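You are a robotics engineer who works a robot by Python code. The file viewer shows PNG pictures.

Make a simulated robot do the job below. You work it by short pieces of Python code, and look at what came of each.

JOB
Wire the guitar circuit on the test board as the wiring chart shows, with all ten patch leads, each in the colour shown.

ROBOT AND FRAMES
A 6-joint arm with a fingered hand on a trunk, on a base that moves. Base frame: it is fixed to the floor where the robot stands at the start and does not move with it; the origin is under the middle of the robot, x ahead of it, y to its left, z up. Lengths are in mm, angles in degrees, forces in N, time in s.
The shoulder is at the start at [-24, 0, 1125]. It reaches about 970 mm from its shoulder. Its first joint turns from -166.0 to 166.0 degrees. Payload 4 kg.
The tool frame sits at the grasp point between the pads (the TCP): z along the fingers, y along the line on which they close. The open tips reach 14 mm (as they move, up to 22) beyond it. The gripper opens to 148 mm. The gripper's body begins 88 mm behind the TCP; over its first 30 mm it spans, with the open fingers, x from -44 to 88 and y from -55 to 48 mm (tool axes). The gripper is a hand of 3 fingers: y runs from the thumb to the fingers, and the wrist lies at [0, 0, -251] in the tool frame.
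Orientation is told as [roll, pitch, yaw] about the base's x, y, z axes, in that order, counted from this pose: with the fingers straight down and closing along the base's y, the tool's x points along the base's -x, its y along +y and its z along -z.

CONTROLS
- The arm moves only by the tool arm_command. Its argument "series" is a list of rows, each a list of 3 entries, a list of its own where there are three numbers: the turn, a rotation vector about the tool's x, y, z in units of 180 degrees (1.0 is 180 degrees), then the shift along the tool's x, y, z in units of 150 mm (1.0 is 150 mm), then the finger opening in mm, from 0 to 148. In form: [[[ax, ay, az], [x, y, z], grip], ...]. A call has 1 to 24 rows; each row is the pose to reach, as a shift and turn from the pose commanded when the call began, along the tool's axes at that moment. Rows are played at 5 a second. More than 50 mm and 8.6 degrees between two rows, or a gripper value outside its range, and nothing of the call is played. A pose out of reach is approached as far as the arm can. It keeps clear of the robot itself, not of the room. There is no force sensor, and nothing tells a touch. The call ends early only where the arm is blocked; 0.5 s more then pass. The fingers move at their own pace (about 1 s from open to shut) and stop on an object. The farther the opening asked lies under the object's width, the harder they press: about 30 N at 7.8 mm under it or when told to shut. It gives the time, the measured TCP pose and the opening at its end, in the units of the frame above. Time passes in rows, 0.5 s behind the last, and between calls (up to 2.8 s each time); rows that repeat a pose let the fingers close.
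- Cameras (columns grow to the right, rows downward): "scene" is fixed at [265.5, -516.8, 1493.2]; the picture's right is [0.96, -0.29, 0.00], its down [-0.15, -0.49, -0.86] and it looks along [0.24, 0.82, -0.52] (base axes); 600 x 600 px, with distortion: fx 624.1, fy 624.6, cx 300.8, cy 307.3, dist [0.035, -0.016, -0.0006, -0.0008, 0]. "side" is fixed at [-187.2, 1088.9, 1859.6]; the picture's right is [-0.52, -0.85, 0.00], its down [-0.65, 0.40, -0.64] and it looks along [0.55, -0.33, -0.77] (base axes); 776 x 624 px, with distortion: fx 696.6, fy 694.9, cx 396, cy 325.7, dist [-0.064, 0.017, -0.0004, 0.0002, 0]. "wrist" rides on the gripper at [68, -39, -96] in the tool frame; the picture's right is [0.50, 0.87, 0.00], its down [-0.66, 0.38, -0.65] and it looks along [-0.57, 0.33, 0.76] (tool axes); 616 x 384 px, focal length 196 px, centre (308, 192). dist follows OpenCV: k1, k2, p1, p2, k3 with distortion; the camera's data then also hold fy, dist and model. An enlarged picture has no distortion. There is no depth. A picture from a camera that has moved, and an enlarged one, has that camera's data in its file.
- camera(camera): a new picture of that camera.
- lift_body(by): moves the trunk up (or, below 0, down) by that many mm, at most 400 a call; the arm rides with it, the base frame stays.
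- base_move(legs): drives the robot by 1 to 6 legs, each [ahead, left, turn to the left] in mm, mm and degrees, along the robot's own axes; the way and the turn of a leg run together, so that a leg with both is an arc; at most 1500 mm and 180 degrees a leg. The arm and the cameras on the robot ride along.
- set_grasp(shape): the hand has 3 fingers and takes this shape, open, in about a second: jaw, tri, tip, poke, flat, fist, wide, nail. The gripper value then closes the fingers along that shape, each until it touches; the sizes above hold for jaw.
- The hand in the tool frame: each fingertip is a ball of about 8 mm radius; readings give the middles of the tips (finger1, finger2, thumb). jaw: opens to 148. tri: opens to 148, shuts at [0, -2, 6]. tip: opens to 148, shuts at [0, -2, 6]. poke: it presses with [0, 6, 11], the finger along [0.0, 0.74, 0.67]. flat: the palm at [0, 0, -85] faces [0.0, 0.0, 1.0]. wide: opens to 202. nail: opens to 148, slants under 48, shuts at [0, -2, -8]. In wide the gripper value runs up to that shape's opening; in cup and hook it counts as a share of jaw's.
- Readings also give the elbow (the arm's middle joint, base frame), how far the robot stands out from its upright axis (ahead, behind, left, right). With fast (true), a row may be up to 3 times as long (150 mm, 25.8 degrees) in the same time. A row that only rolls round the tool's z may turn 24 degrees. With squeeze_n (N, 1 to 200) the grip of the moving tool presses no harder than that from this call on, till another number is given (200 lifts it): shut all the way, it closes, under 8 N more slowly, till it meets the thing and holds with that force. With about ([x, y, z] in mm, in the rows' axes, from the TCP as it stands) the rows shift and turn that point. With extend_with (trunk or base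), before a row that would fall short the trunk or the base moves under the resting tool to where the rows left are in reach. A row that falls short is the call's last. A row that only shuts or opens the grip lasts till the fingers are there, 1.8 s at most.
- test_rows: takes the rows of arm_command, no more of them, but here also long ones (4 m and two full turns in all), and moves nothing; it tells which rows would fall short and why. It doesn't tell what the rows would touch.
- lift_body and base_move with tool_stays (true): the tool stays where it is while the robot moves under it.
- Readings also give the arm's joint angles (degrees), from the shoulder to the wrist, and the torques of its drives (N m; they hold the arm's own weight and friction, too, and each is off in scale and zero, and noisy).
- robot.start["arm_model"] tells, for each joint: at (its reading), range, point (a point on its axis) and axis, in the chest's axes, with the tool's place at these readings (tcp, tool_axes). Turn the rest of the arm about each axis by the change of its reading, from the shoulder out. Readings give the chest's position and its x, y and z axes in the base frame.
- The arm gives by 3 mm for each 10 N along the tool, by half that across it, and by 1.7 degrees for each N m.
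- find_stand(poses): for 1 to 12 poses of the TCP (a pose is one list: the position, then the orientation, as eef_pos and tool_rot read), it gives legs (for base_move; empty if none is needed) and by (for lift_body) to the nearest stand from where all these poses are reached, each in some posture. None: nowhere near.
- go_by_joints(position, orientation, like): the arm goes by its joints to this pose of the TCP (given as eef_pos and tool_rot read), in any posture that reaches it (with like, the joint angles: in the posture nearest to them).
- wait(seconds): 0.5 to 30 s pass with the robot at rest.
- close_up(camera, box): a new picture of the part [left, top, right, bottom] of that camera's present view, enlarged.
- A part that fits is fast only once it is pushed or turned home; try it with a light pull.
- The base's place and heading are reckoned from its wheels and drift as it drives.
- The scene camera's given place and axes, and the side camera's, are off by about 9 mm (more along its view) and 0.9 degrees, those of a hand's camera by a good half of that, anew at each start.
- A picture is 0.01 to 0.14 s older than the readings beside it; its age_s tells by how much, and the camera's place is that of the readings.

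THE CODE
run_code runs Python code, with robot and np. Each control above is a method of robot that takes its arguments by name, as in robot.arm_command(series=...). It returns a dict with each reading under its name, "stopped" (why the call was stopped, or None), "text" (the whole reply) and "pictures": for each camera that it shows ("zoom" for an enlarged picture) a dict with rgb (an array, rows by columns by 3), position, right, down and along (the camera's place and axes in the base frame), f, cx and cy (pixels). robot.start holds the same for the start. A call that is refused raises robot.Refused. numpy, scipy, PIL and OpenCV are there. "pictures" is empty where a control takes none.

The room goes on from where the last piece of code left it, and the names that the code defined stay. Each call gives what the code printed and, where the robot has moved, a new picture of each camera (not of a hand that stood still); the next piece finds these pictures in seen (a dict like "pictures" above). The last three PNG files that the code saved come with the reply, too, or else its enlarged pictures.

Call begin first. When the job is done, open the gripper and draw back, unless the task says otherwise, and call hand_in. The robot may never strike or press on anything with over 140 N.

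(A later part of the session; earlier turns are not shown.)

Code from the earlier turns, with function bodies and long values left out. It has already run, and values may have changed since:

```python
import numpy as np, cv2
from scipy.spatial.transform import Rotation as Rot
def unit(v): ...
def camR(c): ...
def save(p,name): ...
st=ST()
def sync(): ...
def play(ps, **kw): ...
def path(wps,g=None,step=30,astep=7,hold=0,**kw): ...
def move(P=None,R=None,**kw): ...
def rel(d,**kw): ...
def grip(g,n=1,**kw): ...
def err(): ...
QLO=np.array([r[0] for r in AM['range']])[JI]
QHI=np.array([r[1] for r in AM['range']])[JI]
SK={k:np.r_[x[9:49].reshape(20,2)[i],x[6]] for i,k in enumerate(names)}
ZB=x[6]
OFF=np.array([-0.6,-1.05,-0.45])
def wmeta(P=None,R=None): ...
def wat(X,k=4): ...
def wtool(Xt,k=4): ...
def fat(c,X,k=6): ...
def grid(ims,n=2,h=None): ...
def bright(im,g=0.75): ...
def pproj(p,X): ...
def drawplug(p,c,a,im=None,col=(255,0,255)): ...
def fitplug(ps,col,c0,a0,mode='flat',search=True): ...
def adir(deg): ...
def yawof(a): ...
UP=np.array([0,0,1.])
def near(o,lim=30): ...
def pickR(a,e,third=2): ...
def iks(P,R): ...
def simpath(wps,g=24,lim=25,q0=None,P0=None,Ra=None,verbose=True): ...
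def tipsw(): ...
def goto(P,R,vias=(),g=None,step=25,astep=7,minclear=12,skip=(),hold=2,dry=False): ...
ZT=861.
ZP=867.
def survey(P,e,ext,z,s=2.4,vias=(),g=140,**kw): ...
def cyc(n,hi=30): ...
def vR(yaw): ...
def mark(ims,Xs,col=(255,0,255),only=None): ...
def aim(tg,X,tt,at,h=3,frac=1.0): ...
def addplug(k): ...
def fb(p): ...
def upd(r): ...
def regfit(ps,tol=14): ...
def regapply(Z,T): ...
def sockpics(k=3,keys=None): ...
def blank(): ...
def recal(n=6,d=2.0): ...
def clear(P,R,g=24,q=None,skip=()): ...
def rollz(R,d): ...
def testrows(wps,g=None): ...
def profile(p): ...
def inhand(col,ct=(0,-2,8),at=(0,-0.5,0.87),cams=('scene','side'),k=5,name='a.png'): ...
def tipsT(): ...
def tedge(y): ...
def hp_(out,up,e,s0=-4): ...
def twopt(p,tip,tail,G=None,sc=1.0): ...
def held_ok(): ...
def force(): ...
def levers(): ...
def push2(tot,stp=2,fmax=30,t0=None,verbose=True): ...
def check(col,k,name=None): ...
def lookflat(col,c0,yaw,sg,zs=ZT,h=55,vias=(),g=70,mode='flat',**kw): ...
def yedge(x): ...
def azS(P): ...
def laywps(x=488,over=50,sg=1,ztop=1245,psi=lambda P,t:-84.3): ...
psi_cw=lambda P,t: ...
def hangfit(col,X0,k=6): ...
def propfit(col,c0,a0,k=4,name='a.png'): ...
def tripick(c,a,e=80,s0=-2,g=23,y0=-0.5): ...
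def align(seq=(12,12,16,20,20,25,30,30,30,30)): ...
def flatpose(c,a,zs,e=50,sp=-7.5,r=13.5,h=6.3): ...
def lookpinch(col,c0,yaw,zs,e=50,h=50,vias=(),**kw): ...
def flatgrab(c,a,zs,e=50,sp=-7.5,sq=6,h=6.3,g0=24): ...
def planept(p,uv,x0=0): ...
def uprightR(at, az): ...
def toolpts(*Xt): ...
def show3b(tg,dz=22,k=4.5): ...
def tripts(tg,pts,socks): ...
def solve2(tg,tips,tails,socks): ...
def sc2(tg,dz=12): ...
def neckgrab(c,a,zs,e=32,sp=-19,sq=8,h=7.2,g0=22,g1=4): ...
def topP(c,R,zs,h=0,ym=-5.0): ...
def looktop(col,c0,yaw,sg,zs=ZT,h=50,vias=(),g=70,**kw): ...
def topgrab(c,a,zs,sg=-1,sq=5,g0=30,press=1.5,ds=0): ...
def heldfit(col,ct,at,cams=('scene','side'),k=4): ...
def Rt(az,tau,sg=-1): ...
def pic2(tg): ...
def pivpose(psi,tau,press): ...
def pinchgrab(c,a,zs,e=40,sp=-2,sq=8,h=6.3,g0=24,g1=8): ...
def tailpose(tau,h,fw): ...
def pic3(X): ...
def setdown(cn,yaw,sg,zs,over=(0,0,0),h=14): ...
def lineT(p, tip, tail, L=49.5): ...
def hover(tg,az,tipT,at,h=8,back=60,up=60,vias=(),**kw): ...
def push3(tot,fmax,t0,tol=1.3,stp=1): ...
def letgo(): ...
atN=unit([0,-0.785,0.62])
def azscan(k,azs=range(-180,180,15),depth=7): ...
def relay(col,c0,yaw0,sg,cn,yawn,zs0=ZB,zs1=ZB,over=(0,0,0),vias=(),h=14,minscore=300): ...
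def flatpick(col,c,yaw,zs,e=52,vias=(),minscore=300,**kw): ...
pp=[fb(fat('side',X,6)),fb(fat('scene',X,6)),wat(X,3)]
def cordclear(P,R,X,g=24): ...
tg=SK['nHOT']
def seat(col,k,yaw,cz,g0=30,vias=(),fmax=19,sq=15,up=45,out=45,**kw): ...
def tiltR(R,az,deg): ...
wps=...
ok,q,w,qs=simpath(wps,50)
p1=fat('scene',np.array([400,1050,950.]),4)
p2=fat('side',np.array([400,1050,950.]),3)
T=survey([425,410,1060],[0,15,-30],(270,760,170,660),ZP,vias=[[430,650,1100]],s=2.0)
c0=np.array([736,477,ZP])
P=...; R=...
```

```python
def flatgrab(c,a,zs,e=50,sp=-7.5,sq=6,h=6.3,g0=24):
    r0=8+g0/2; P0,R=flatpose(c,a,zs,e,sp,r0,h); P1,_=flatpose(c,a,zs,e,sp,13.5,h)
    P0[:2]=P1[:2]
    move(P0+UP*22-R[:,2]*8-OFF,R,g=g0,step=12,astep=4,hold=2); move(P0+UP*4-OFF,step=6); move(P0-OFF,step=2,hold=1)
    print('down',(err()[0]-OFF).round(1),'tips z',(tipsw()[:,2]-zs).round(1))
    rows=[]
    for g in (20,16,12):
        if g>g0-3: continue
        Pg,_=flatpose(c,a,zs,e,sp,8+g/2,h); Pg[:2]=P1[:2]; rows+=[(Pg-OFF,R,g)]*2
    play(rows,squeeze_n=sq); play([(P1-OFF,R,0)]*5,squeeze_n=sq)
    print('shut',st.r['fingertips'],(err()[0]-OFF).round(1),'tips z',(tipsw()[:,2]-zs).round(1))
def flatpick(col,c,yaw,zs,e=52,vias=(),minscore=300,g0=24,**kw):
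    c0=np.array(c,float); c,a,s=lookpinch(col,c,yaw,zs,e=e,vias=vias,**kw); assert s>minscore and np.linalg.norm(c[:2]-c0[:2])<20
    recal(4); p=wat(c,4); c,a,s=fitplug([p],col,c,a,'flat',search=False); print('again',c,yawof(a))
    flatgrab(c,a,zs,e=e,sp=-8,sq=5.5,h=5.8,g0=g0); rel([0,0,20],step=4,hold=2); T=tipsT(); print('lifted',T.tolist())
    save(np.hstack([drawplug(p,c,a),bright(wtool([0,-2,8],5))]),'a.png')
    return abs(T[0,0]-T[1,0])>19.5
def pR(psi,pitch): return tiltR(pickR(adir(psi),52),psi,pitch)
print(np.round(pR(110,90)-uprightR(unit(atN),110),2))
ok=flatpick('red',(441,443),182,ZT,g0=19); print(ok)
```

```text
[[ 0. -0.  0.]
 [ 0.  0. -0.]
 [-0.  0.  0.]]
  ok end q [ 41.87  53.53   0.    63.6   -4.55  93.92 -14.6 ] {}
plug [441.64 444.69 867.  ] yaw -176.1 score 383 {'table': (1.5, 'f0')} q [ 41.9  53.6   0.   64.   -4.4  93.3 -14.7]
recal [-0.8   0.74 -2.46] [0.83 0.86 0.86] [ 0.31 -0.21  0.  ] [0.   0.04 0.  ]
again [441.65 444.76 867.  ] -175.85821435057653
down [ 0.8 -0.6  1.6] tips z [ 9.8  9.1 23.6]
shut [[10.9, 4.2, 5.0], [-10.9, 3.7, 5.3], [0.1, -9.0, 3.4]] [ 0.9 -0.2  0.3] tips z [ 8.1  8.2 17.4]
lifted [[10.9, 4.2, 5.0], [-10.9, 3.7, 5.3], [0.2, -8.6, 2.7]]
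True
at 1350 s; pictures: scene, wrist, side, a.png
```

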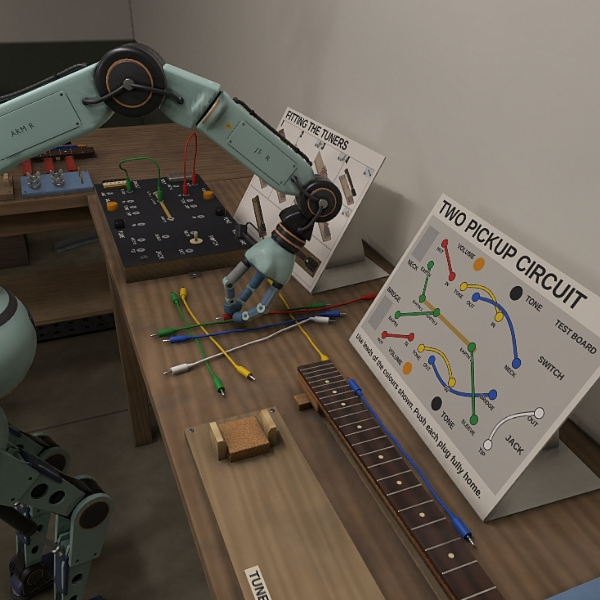

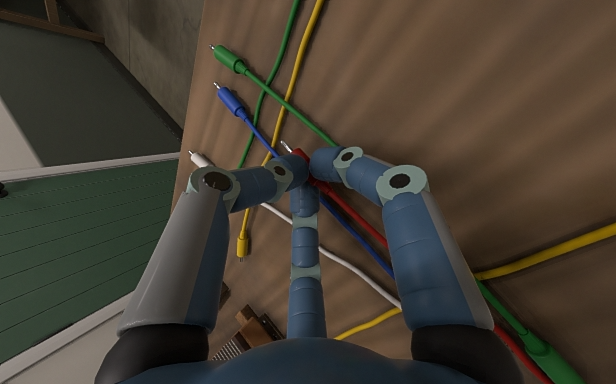

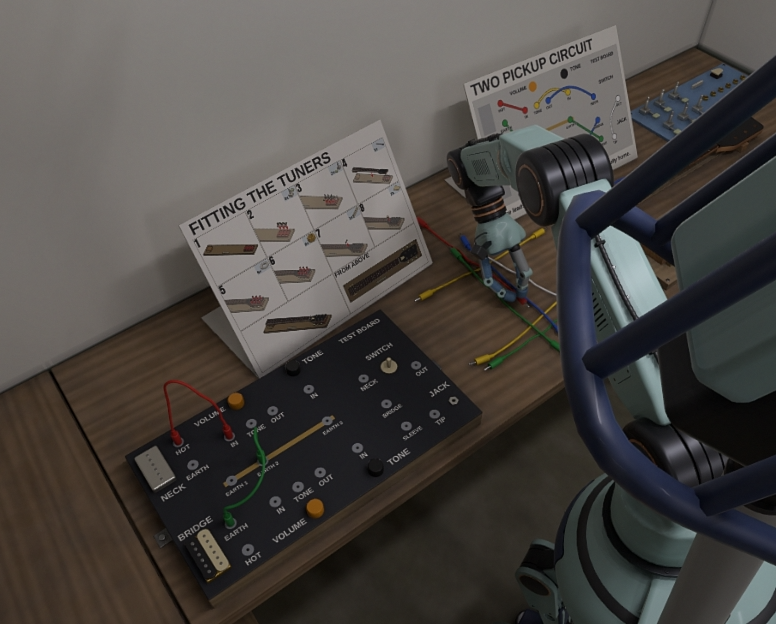

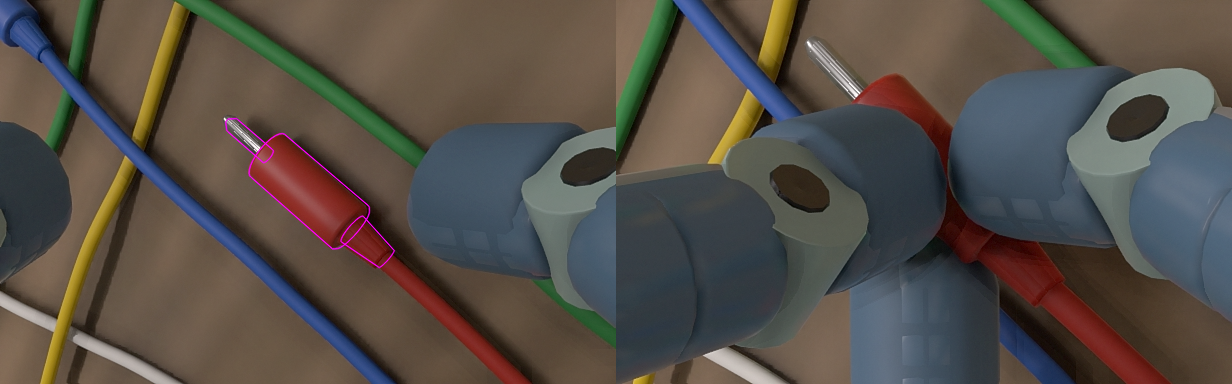

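```python
T0_=tipsT()
def gripsame(T0,tol=1.6): return np.abs(tipsT()-T0).max()<tol
for i in range(3):
    rel([8,0,30],step=6,hold=1); print(st.r['fingertips'])
    if not gripsame(T0_): break
ct,at,ims=heldfit('red',(0,-1,12.6),atN); save(np.hstack(ims),'a.png')
```

```text
[[10.9, 4.2, 5.0], [-10.9, 3.7, 5.3], [0.2, -8.6, 2.7]]
[[10.9, 4.2, 5.0], [-10.9, 3.7, 5.3], [0.2, -8.6, 2.7]]
[[10.9, 4.2, 5.0], [-10.9, 3.7, 5.3], [0.2, -8.6, 2.7]]
in hand c [ 0.01 -0.88 14.31] a [ 0.04 -0.81  0.59] gamma 54 score 133
at 1355 s; pictures: scene, wrist, side, a.png
```

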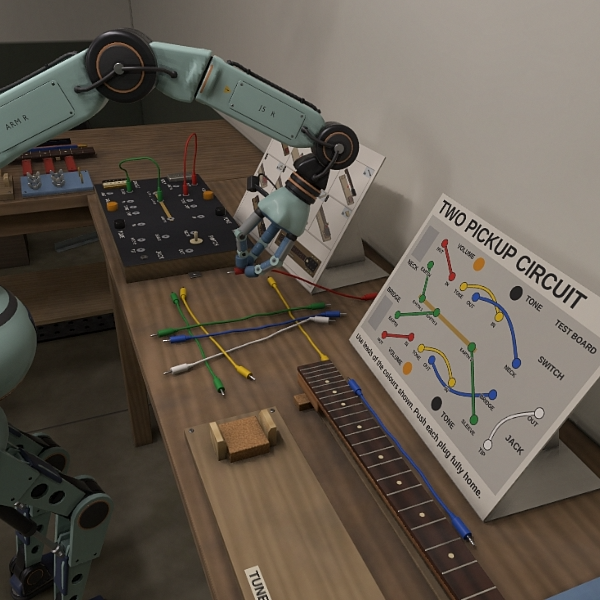

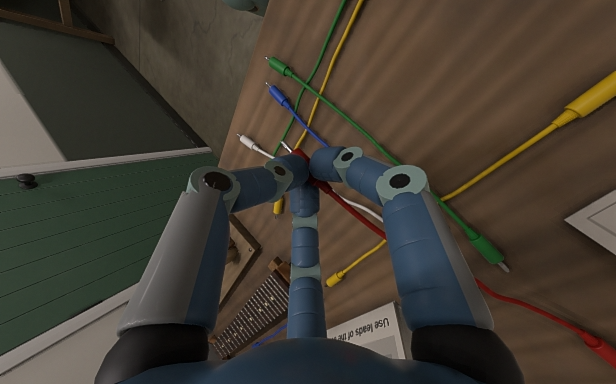

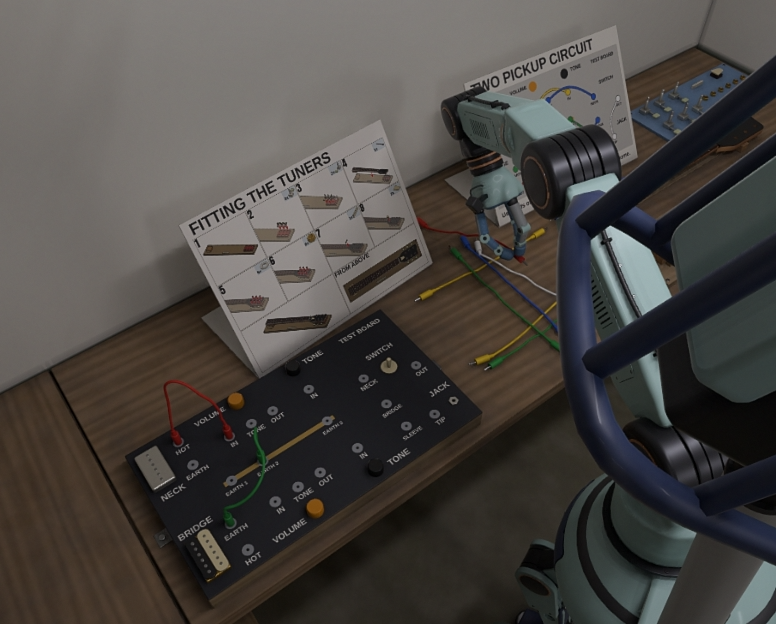

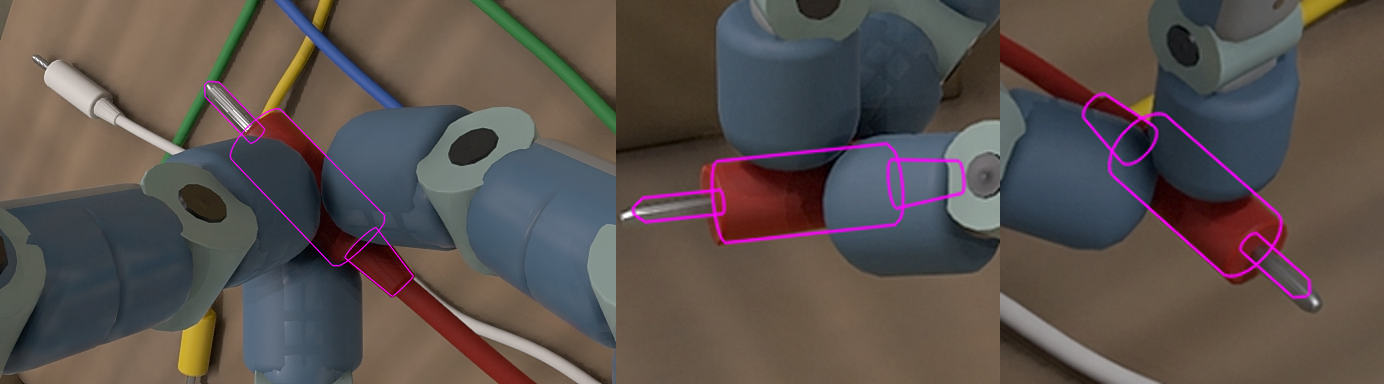

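```python
wps=[(np.array([490,452,1070.]),pR(180,0)),(np.array([480,455,1150.]),pR(172,0)),(np.array([455,465,1200.]),pR(160,0)),(np.array([440,540,1200.]),pR(130,0)),(np.array([427,600,1200.]),pR(110,0))]
ok,q,w,qs=simpath(wps,10); assert ok
path(wps,step=9,astep=3,hold=6); print(st.r['fingertips'])
X0=np.array([440,560,935.])
pp=[fat('scene',np.array([440,570,1040.]),1.8),fat('side',np.array([440,570,1000.]),3)]
save(grid([bright(p) for p in pp],2,600),'a.png')
try: c,a,_=hangfit('red',X0)
except Exception as e: print(e)
```

```text
IK trouble at [ 486.67  453.   1096.67] [ 43.16  46.5    0.    48.66  -2.71 115.   -12.88] 6.1
  BAD end q [47.62 16.16  0.   84.92 34.66 98.99 48.63] {}
Traceback (most recent call last):
  File "code190", line 3, in <module>
    ok,q,w,qs=simpath(wps,10); assert ok
                                      ^^
AssertionError
at 1355 s; pictures: none, as the robot has not moved
```

```python
wps=[(np.array([480,452,1070.]),pR(165,8)),(np.array([470,455,1150.]),pR(145,10)),(np.array([450,465,1200.]),pR(130,8)),(np.array([440,540,1200.]),pR(118,4)),(np.array([427,600,1200.]),pR(110,0))]
ok,q,w,qs=simpath(wps,10); assert ok
path(wps,step=9,astep=3,hold=6); print(st.r['fingertips'])
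X0=np.array([440,560,935.])
pp=[fat('scene',np.array([440,570,1040.]),1.8),fat('side',np.array([440,570,1000.]),3)]
save(grid([bright(p) for p in pp],2,600),'a.png')
try: c,a,_=hangfit('red',X0)
except Exception as e: print(e)
```

```text
ok end q [47.62 16.16  0.   84.92 34.66 98.99 48.63] {}
[[5.9, 3.3, 5.8], [-5.8, 2.5, 6.8], [0.5, -7.1, 5.6]]
hang [ 427.86  696.73 1084.94] [ 0.57 -0.37 -0.73] res [102.53 102.53] score -59
at 1365 s; pictures: scene, wrist, side, a.png
```

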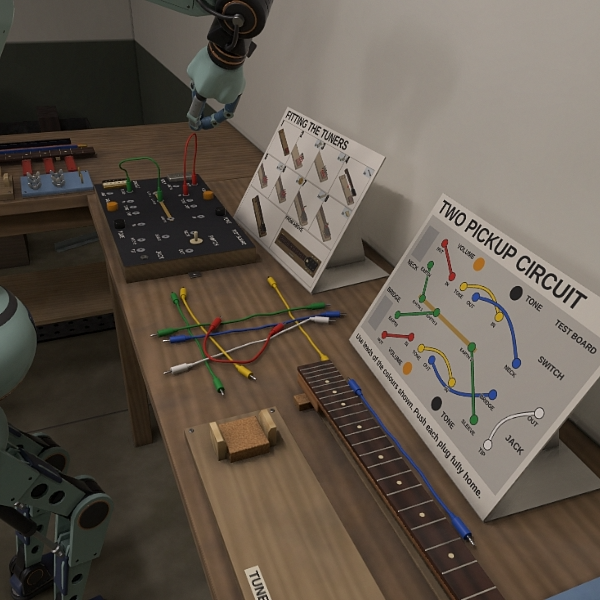

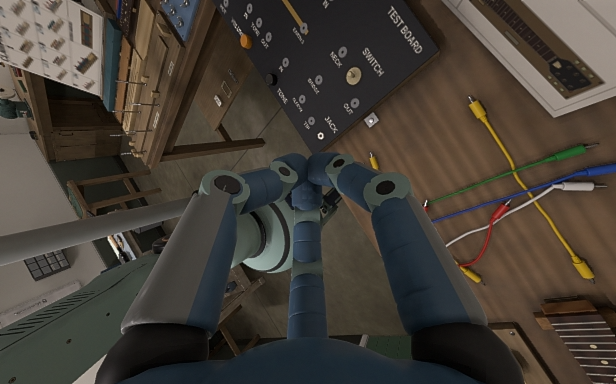

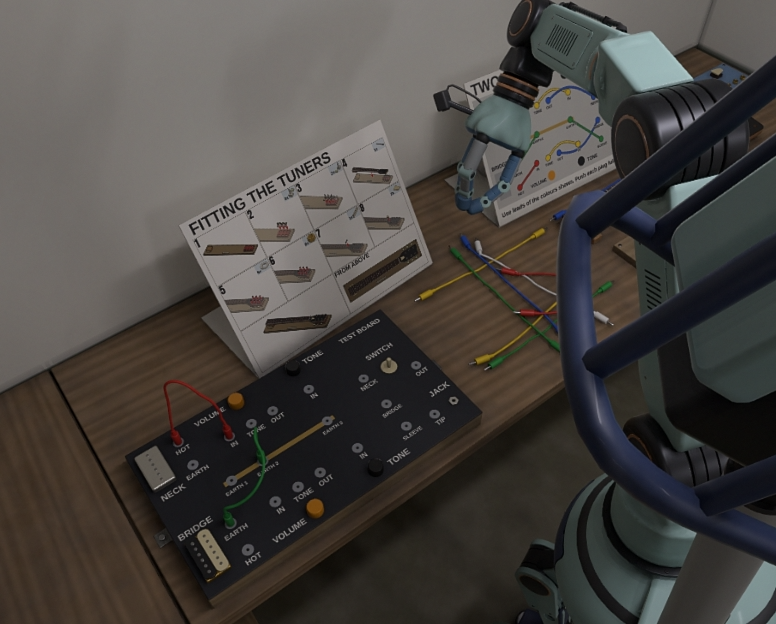

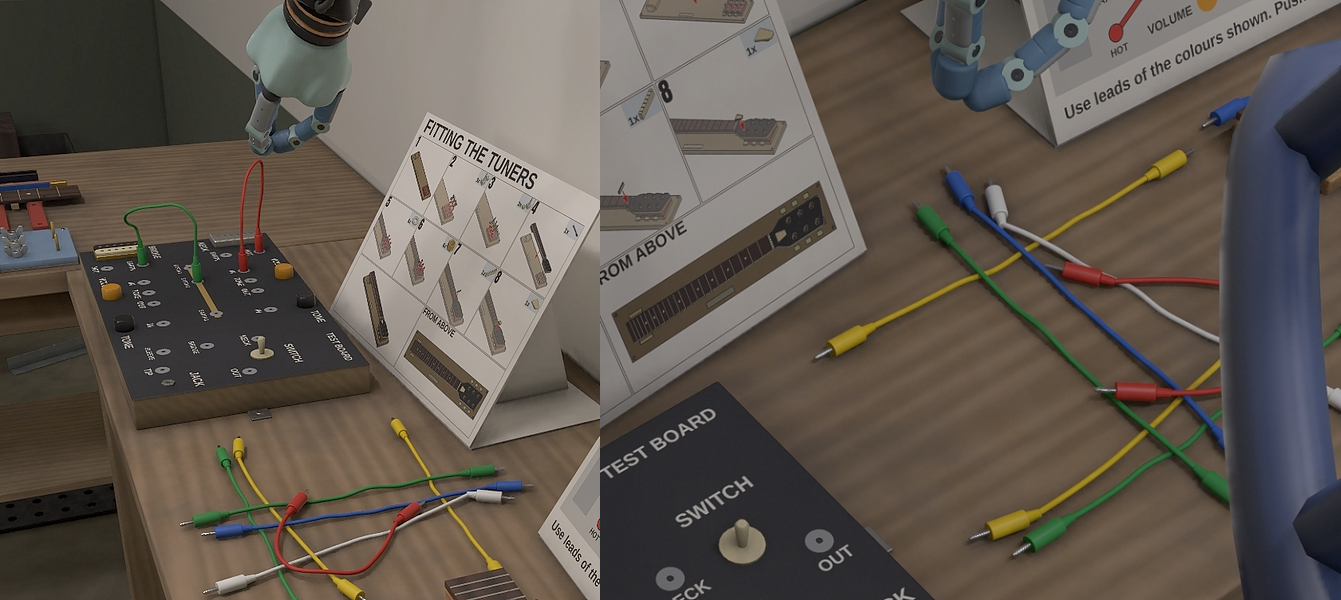

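```python
T=survey([425,410,1060],[0,15,-30],(280,660,240,620),ZP,s=2.4)
save(T[1],'a.png')
```

```text
ok end q [ 54.57  25.06   0.    88.39   7.56  77.25 -88.28] {}
at 1371 s; pictures: scene, wrist, side, a.png
```

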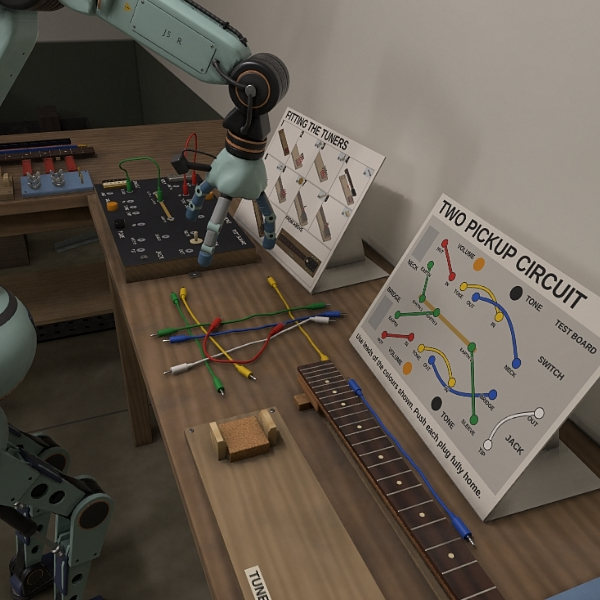

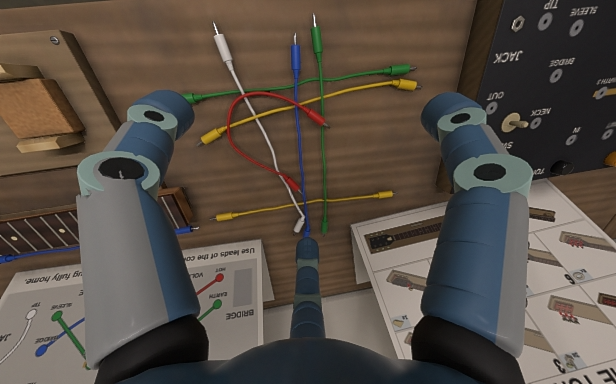

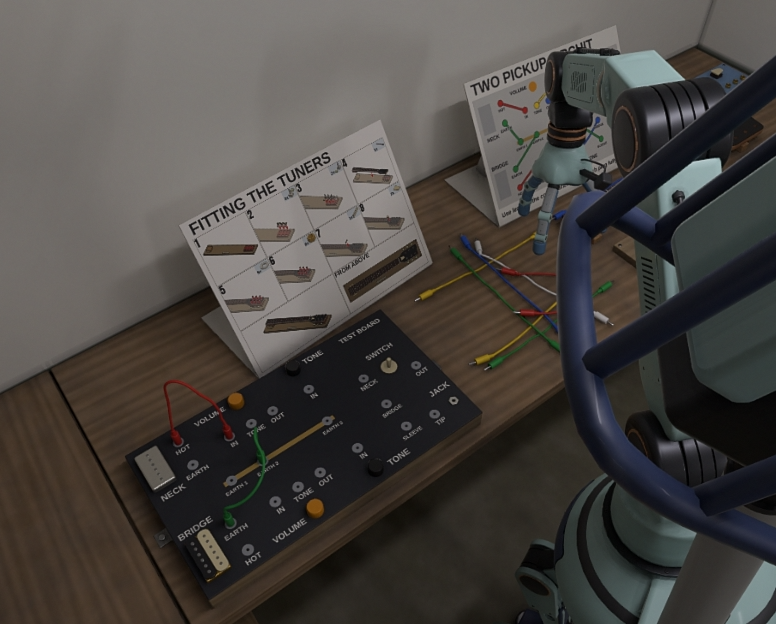

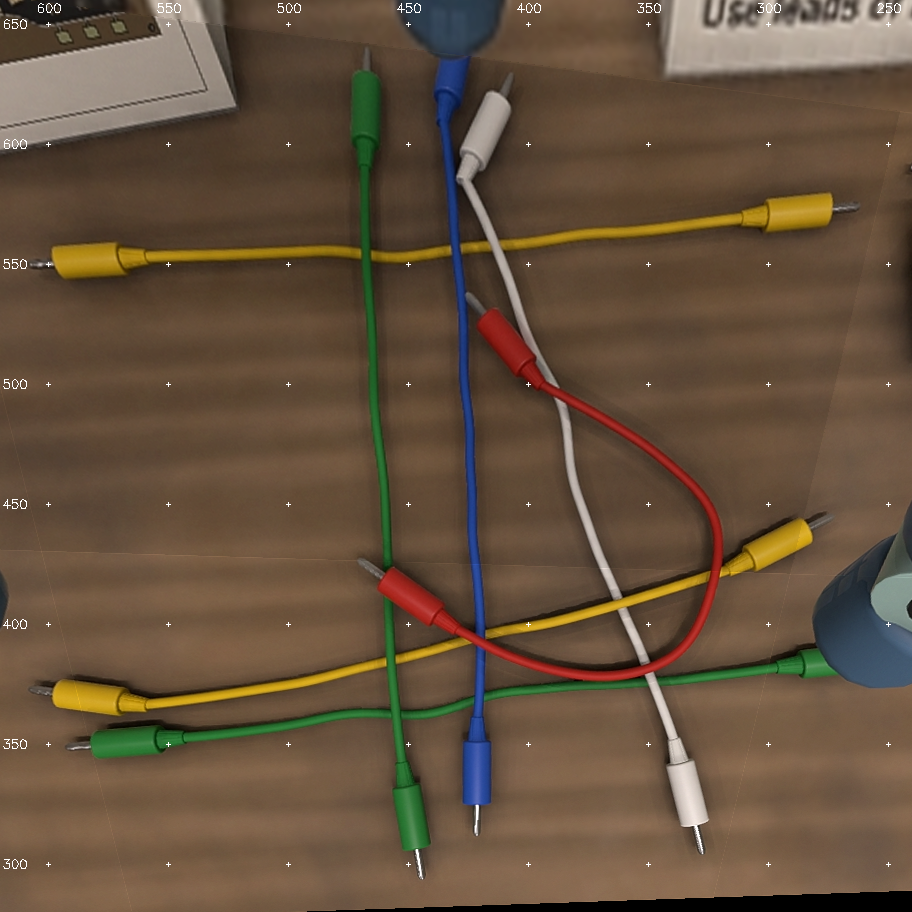

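```python
c,a,s=lookpinch('red',(412,449),54,ZT+3,e=52); recal(4)
c,a,s=propfit('red',c,a)
print(c[2]-ZT)
```

```text
ok end q [ 70.57  30.28   0.   119.29  62.04  53.24  34.7 ] {}
plug [409.66 446.75 870.  ] yaw 54.8 score 420 {'table': (4.5, 'f0')} q [ 70.7  30.3   0.  119.2  61.7  53.1  34.7]
recal [-0.22  0.16  0.57] [0.37 0.41 0.61] [-0.32  0.07  0.1 ] [0.03 0.04 0.  ]
prop c [408.85 446.25 870.85] a [0.58 0.81 0.02] lean -1.2 yaw 54.2 tip z 10.383877190688509 out 227.5 score 361
9.847180842601688
at 1381 s; pictures: scene, wrist, side, a.png
```

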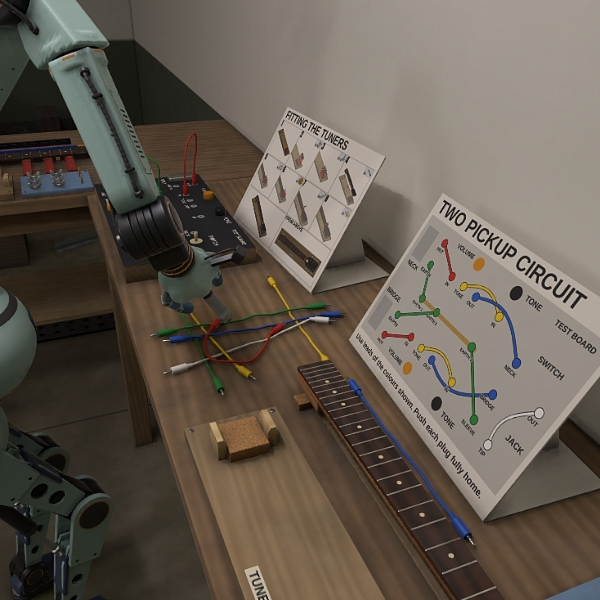

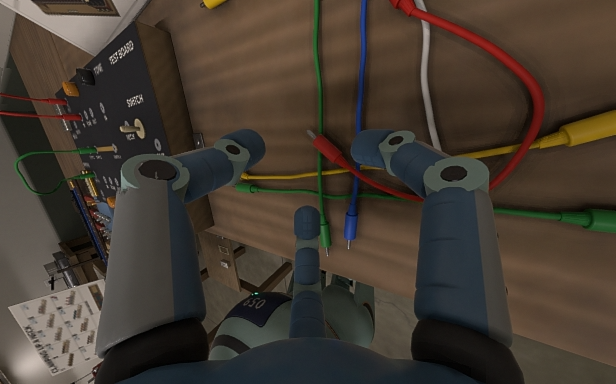

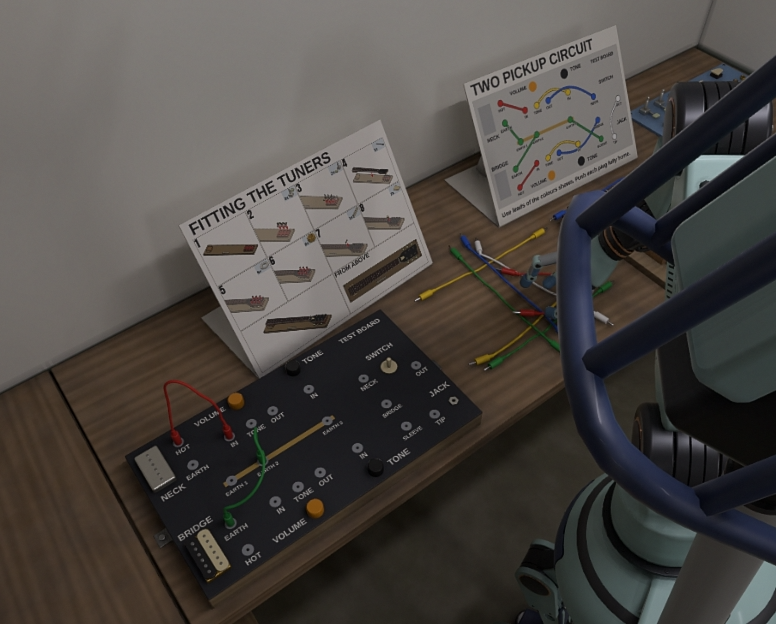

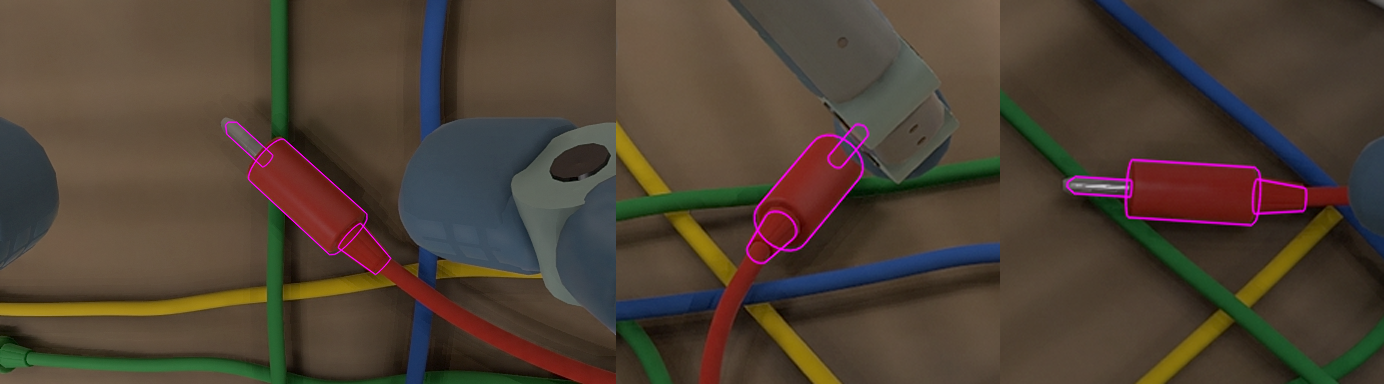

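```python
def flatgrab(c,a,zs,e=50,sp=-7.5,sq=6,h=6.3,g0=24):
    r0=8+g0/2; P0,R=flatpose(c,a,zs,e,sp,r0,h); P1,_=flatpose(c,a,zs,e,sp,13.5,h)
    P0[:2]=P1[:2]
    move(P0+UP*22-R[:,2]*8-OFF,R,g=g0,step=12,astep=4,hold=2); move(P0+UP*4-OFF,step=6,hold=1)
    # height error in free air, averaged over a few small moves
    E=[err()[0]-OFF]
    for d in (-0.5,0.5,-0.5): rel([0,0,d],hold=1); E.append(err()[0]-OFF)
    D=OFF+np.mean(E,0)
    move(P0-D,step=2,hold=1)
    print('bias',np.mean(E,0).round(1),'tips z',(tipsw()[:,2]-zs).round(1))
    rows=[]
    for g in (20,16,12):
        if g>g0-3: continue
        Pg,_=flatpose(c,a,zs,e,sp,8+g/2,h); Pg[:2]=P1[:2]; rows+=[(Pg-D,R,g)]*2
    play(rows,squeeze_n=sq); play([(P1-D,R,0)]*5,squeeze_n=sq)
    print('shut',st.r['fingertips'],'tips z',(tipsw()[:,2]-zs).round(1))
a=unit(np.r_[a[:2],0])
flatgrab(c,a,ZT+2.5,e=52,sp=-8,sq=5.5,h=5.8,g0=20); rel([0,0,20],step=4,hold=2); print('lifted',st.r['fingertips'])
ct,at,ims=heldfit('red',(0,-1,12.6),atN); save(np.hstack(ims),'a.png')
```

```text
bias [-0.6  0.6 -0.4] tips z [ 5.5  8.  23. ]
shut [[11.8, 4.8, 4.8], [-12.1, 4.8, 5.8], [-0.8, -12.2, 4.4]] tips z [ 6.3  5.6 17.2]
lifted [[11.8, 4.8, 4.8], [-12.1, 4.8, 5.8], [-0.5, -11.0, 4.1]]
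in hand c [-1.48  0.09 11.13] a [-0.07 -0.73  0.68] gamma 47 score 75
at 1391 s; pictures: scene, wrist, side, a.png
```

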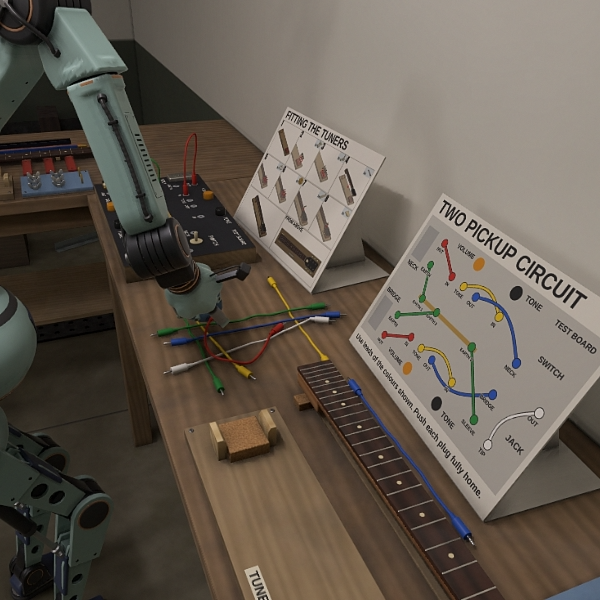

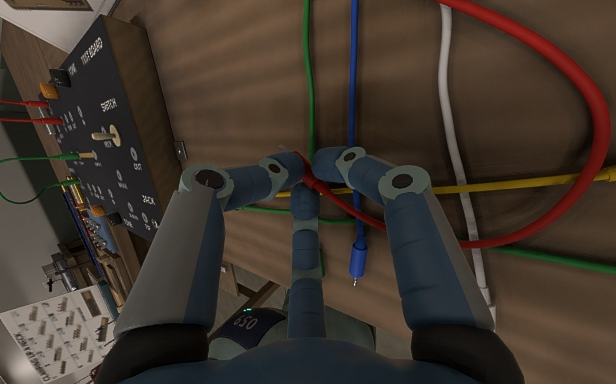

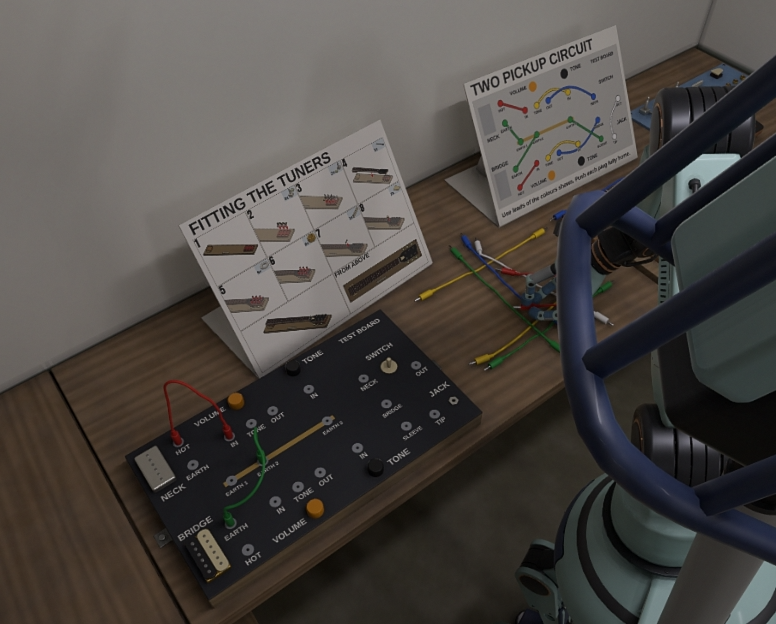

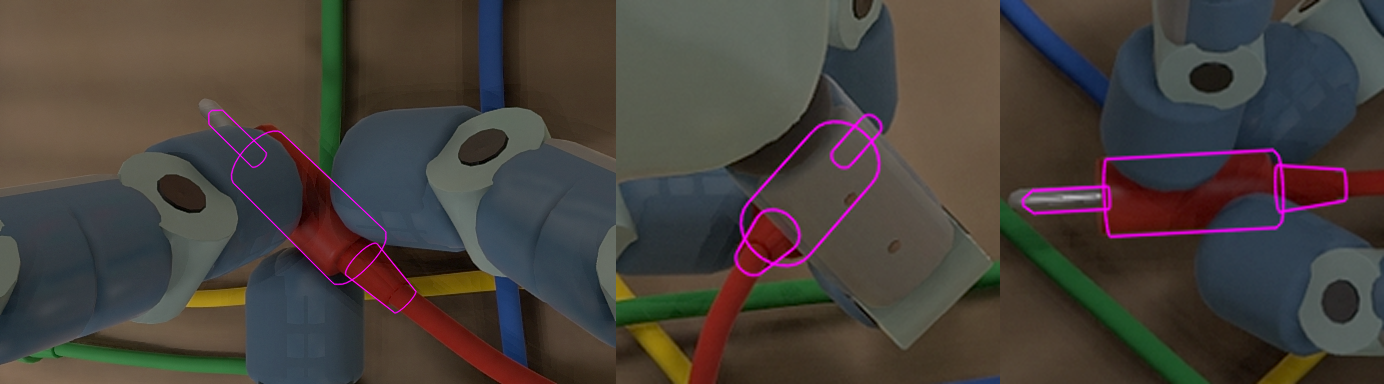

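```python
def hover2(tg,az,tipT,at,pre=(),h=8,step=9,astep=4):
    Rv=uprightR(at,az); Pv=tg+[0,0,h]-Rv@tipT
    wps=list(pre)+[(Pv+UP*25-OFF,Rv)]; ok,q,w,qs=simpath(wps,10); assert ok
    T0=tipsT()
    for wp in wps:
        path([wp],step=step,astep=astep)
        if np.abs(tipsT()[:2,0]).sum()<17: print('LOST',st.r['fingertips']); return False
    print(st.r['fingertips']); recal(4)
    move(Pv-OFF,step=6,hold=2); print(st.r['fingertips'],(err()[0]-OFF).round(1),st.q)
    ims=show3b(tg,dz=22); save(np.hstack(mark(ims,[tg]+toolpts(tipT,tipT-at*49.5))),'a.png'); return True
tg=SK['sBRIDGE']; at=unit(np.array([0,-0.75,0.66])); tipT=np.array([0,0,11.5])+at*27.5
pre=[(np.array([420,470,925.]),pR(65,0)),(np.array([425,590,950.]),pR(90,5)),(np.array([390,690,985.]),pR(105,35)),(np.array([362,770,985.]),pR(110,70))]
hover2(tg,110,tipT,at,pre)
```

```text
ok end q [-21.84  31.07   0.   106.46 -44.74  73.3  150.35] {}
[[11.8, 4.8, 4.8], [-12.1, 4.8, 5.8], [-0.5, -11.0, 4.1]]
recal [0.41 0.81 0.09] [0.32 0.38 0.35] [ 0.41  0.04 -0.4 ] [0.05 0.02 0.  ]
[[11.8, 4.8, 4.8], [-12.1, 4.8, 5.8], [-0.5, -11.0, 4.1]] [ 0.4 -0.6  0.1] [-21.3  33.6   0.  106.7 -45.4  70.8 152.4]
at 1408 s; pictures: scene, wrist, side, a.png
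```

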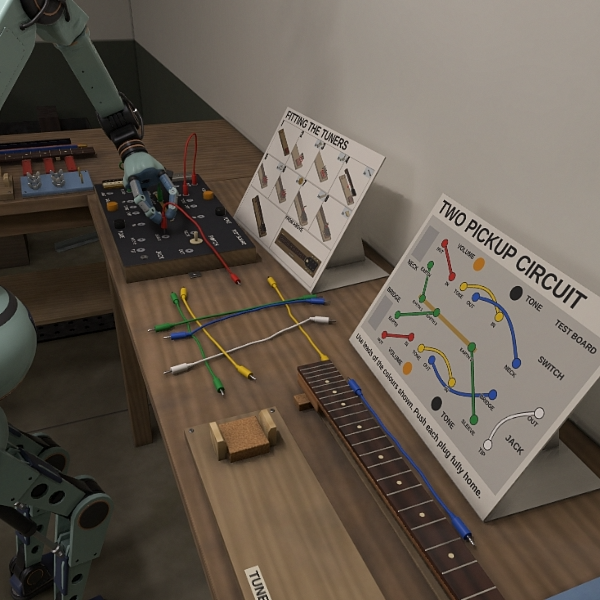

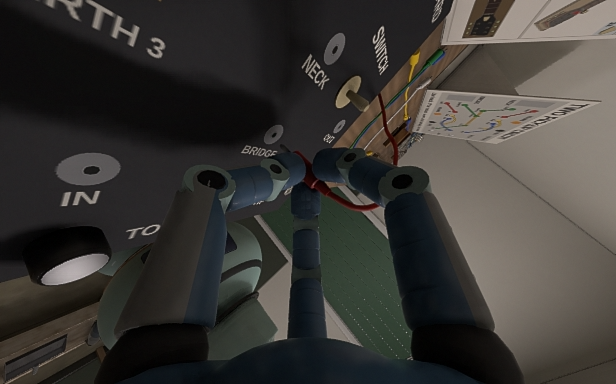

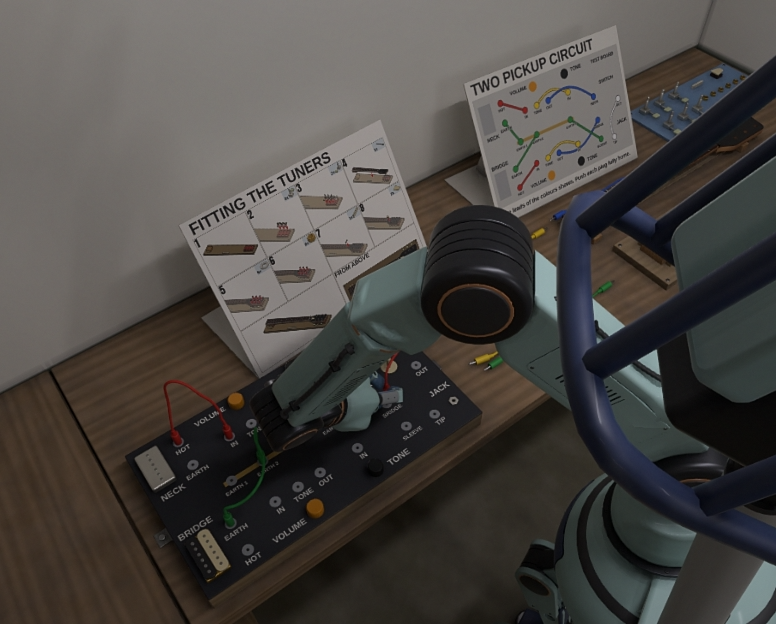

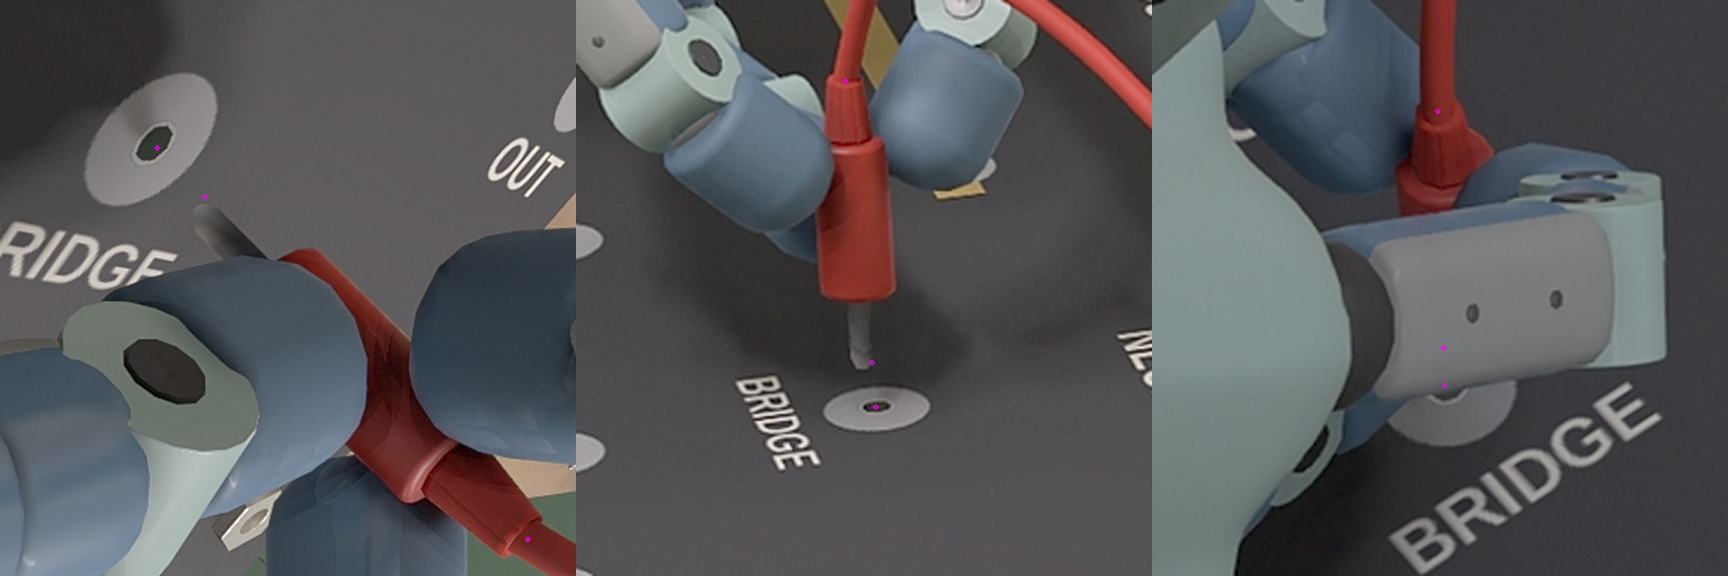

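```python
X,tt,at=solve2(tg,[(200,208),(862,367),None],[(524,538),(846,79),None],[(154,143),(876,407),None])
aim(tg,X,tt,at,2.0)
i0=sc2(tg)
t0=force(); F,dv=push3(4,3.5,t0,2); F,dv=push3(6,4.2,t0,1.5)
save(np.vstack([i0,sc2(tg)]),'a.png'); print(st.r['fingertips'])
```

```text
tip-tg [-1.64 -1.73  8.09] [0.11 0.11] tail-tg [ 0.07 -0.08 57.75] [0.15 0.15] len 49.7 axis [-0.03 -0.03 -1.  ] tool [ -2.2  -19.94  30.3 ] [-0.05 -0.73  0.68]
-1 z 936.8 F -0.4 dtips 1.2 | -2 z 936.4 F -0.4 dtips 1.2 | -3 z 935.5 F -0.6 dtips 1.2 | -4 z 934.6 F 1.0 dtips 1.1 | 
-1 z 934.2 F 1.1 dtips 0.0 | -2 z 933.7 F 2.7 dtips 1.2 | -3 z 931.9 F 3.9 dtips 1.1 | -4 z 931.0 F 4.9 dtips 1.3 | 
[[10.9, 6.1, 4.6], [-12.2, 5.9, 4.9], [0.8, -11.4, 3.1]]
at 1414 s; pictures: scene, wrist, side, a.png
```

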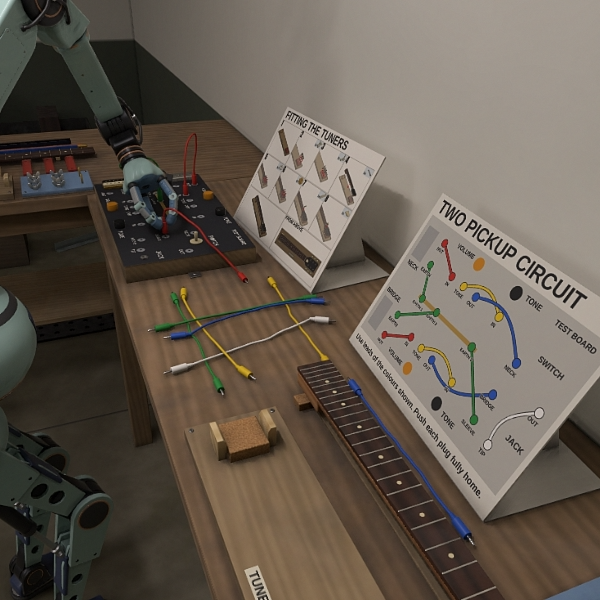

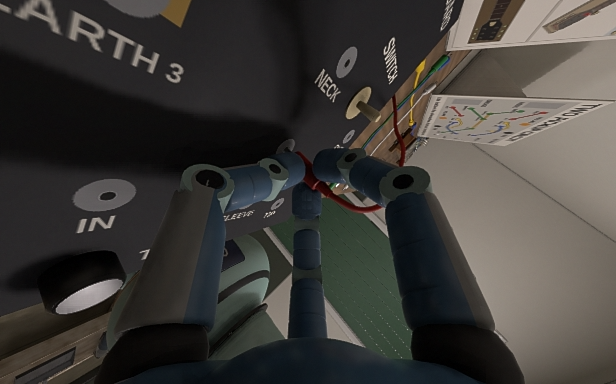

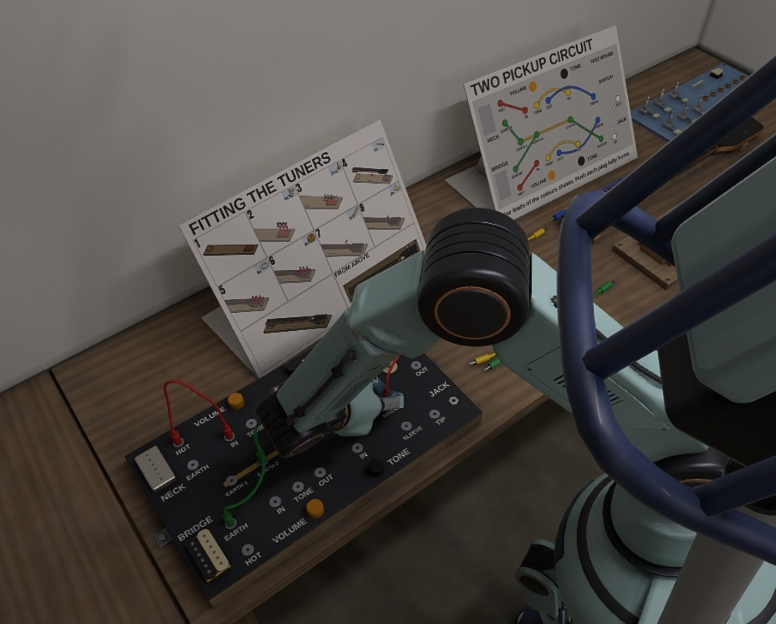

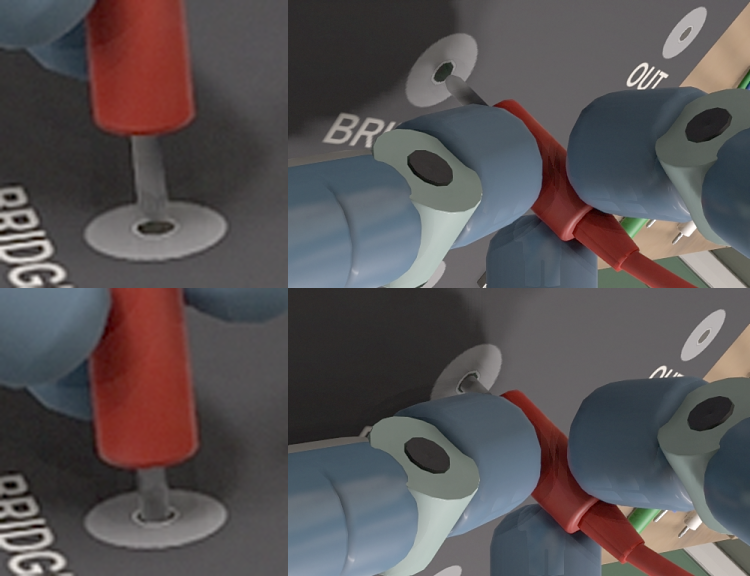

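```python
def plugz(col,k):
    tg=SK[k]; X=tg+[0,0,20]; pp=[fb(fat('scene',X,6)),fb(fat('side',X,6))]
    m=wmeta(); q=(X-m['position'])@camR(m).T; uv=pproj(m,X)
    if q[2]>30 and 20<uv[0]<596 and 20<uv[1]<364: pp.append(wat(X,5))
    best_=None
    for z in (16,22):
        c,a,s=fitplug(pp,col,tg+[0,0,z],-UP,'free',search=False)
        if best_ is None or s>best_[2]: best_=(c,a,s)
    c,a,s=best_; print(k,'centre',(c-tg).round(1),'axis',a,'score %.0f'%s); return c,a,s,pp
def regrip(col,k,yaw,c,s0=3.0,vias=()):
    tg=SK[k]; R=vR(yaw); P=np.r_[c[:2],c[2]+s0+6]
    goto(P+UP*55-OFF,R,g=30,vias=vias,hold=1,step=12,astep=5); move(P+UP*12-OFF,step=8,hold=1); recal(4); move(P-OFF,step=4,hold=2)
    im=bright(wtool([0,0,14],5),0.65)
    grip(15,1,squeeze_n=10); grip(0,5,squeeze_n=10); print('shut',st.r['fingertips']); assert held_ok()
    cyc(1,20); rel([0,0,18],step=3,hold=1); print('out',st.r['fingertips']); assert align((20,30,30))
    return im
letgo(); c,a,s,pp=plugz('red','sBRIDGE')
assert np.linalg.norm(c[:2]-tg[:2])<3 and 15<c[2]-ZB<26
im=regrip('red','sBRIDGE',212,c)
ct,at,ims=heldfit('red',(0,0,9),(0,0,1.)); save(np.hstack([im]+ims),'a.png')
```

```text
open [[19.9, 11.6, 6.1], [-20.2, 12.9, 5.4], [-0.5, -23.2, 6.5]] [ 0.25 -0.88  1.05]
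sBRIDGE centre [ 1.1 -2.4 22.2] axis [-0.02  0.1  -0.99] score 282
  ok end q [  2.2   11.88   0.   117.29   0.43  43.17  85.03] {}
recal [ 0.7  -0.34  0.79] [0.43 0.44 0.19] [-0.37 -0.17  0.3 ] [0.03 0.04 0.  ]
shut [[10.3, 6.6, 5.3], [-9.6, 5.1, 5.4], [0.1, -10.8, 6.2]]
out [[9.5, 5.9, 4.6], [-9.7, 5.6, 4.3], [0.0, -10.5, 5.4]]
aligned [[8.8, 6.5, 5.2], [-10.5, 5.9, 4.3], [-0.3, -8.9, 5.2]] 8.4
in hand c [-1.62  0.18  6.87] a [-0.   -0.06  1.  ] gamma 4 score 120
at 1439 s; pictures: scene, wrist, side, a.png
```

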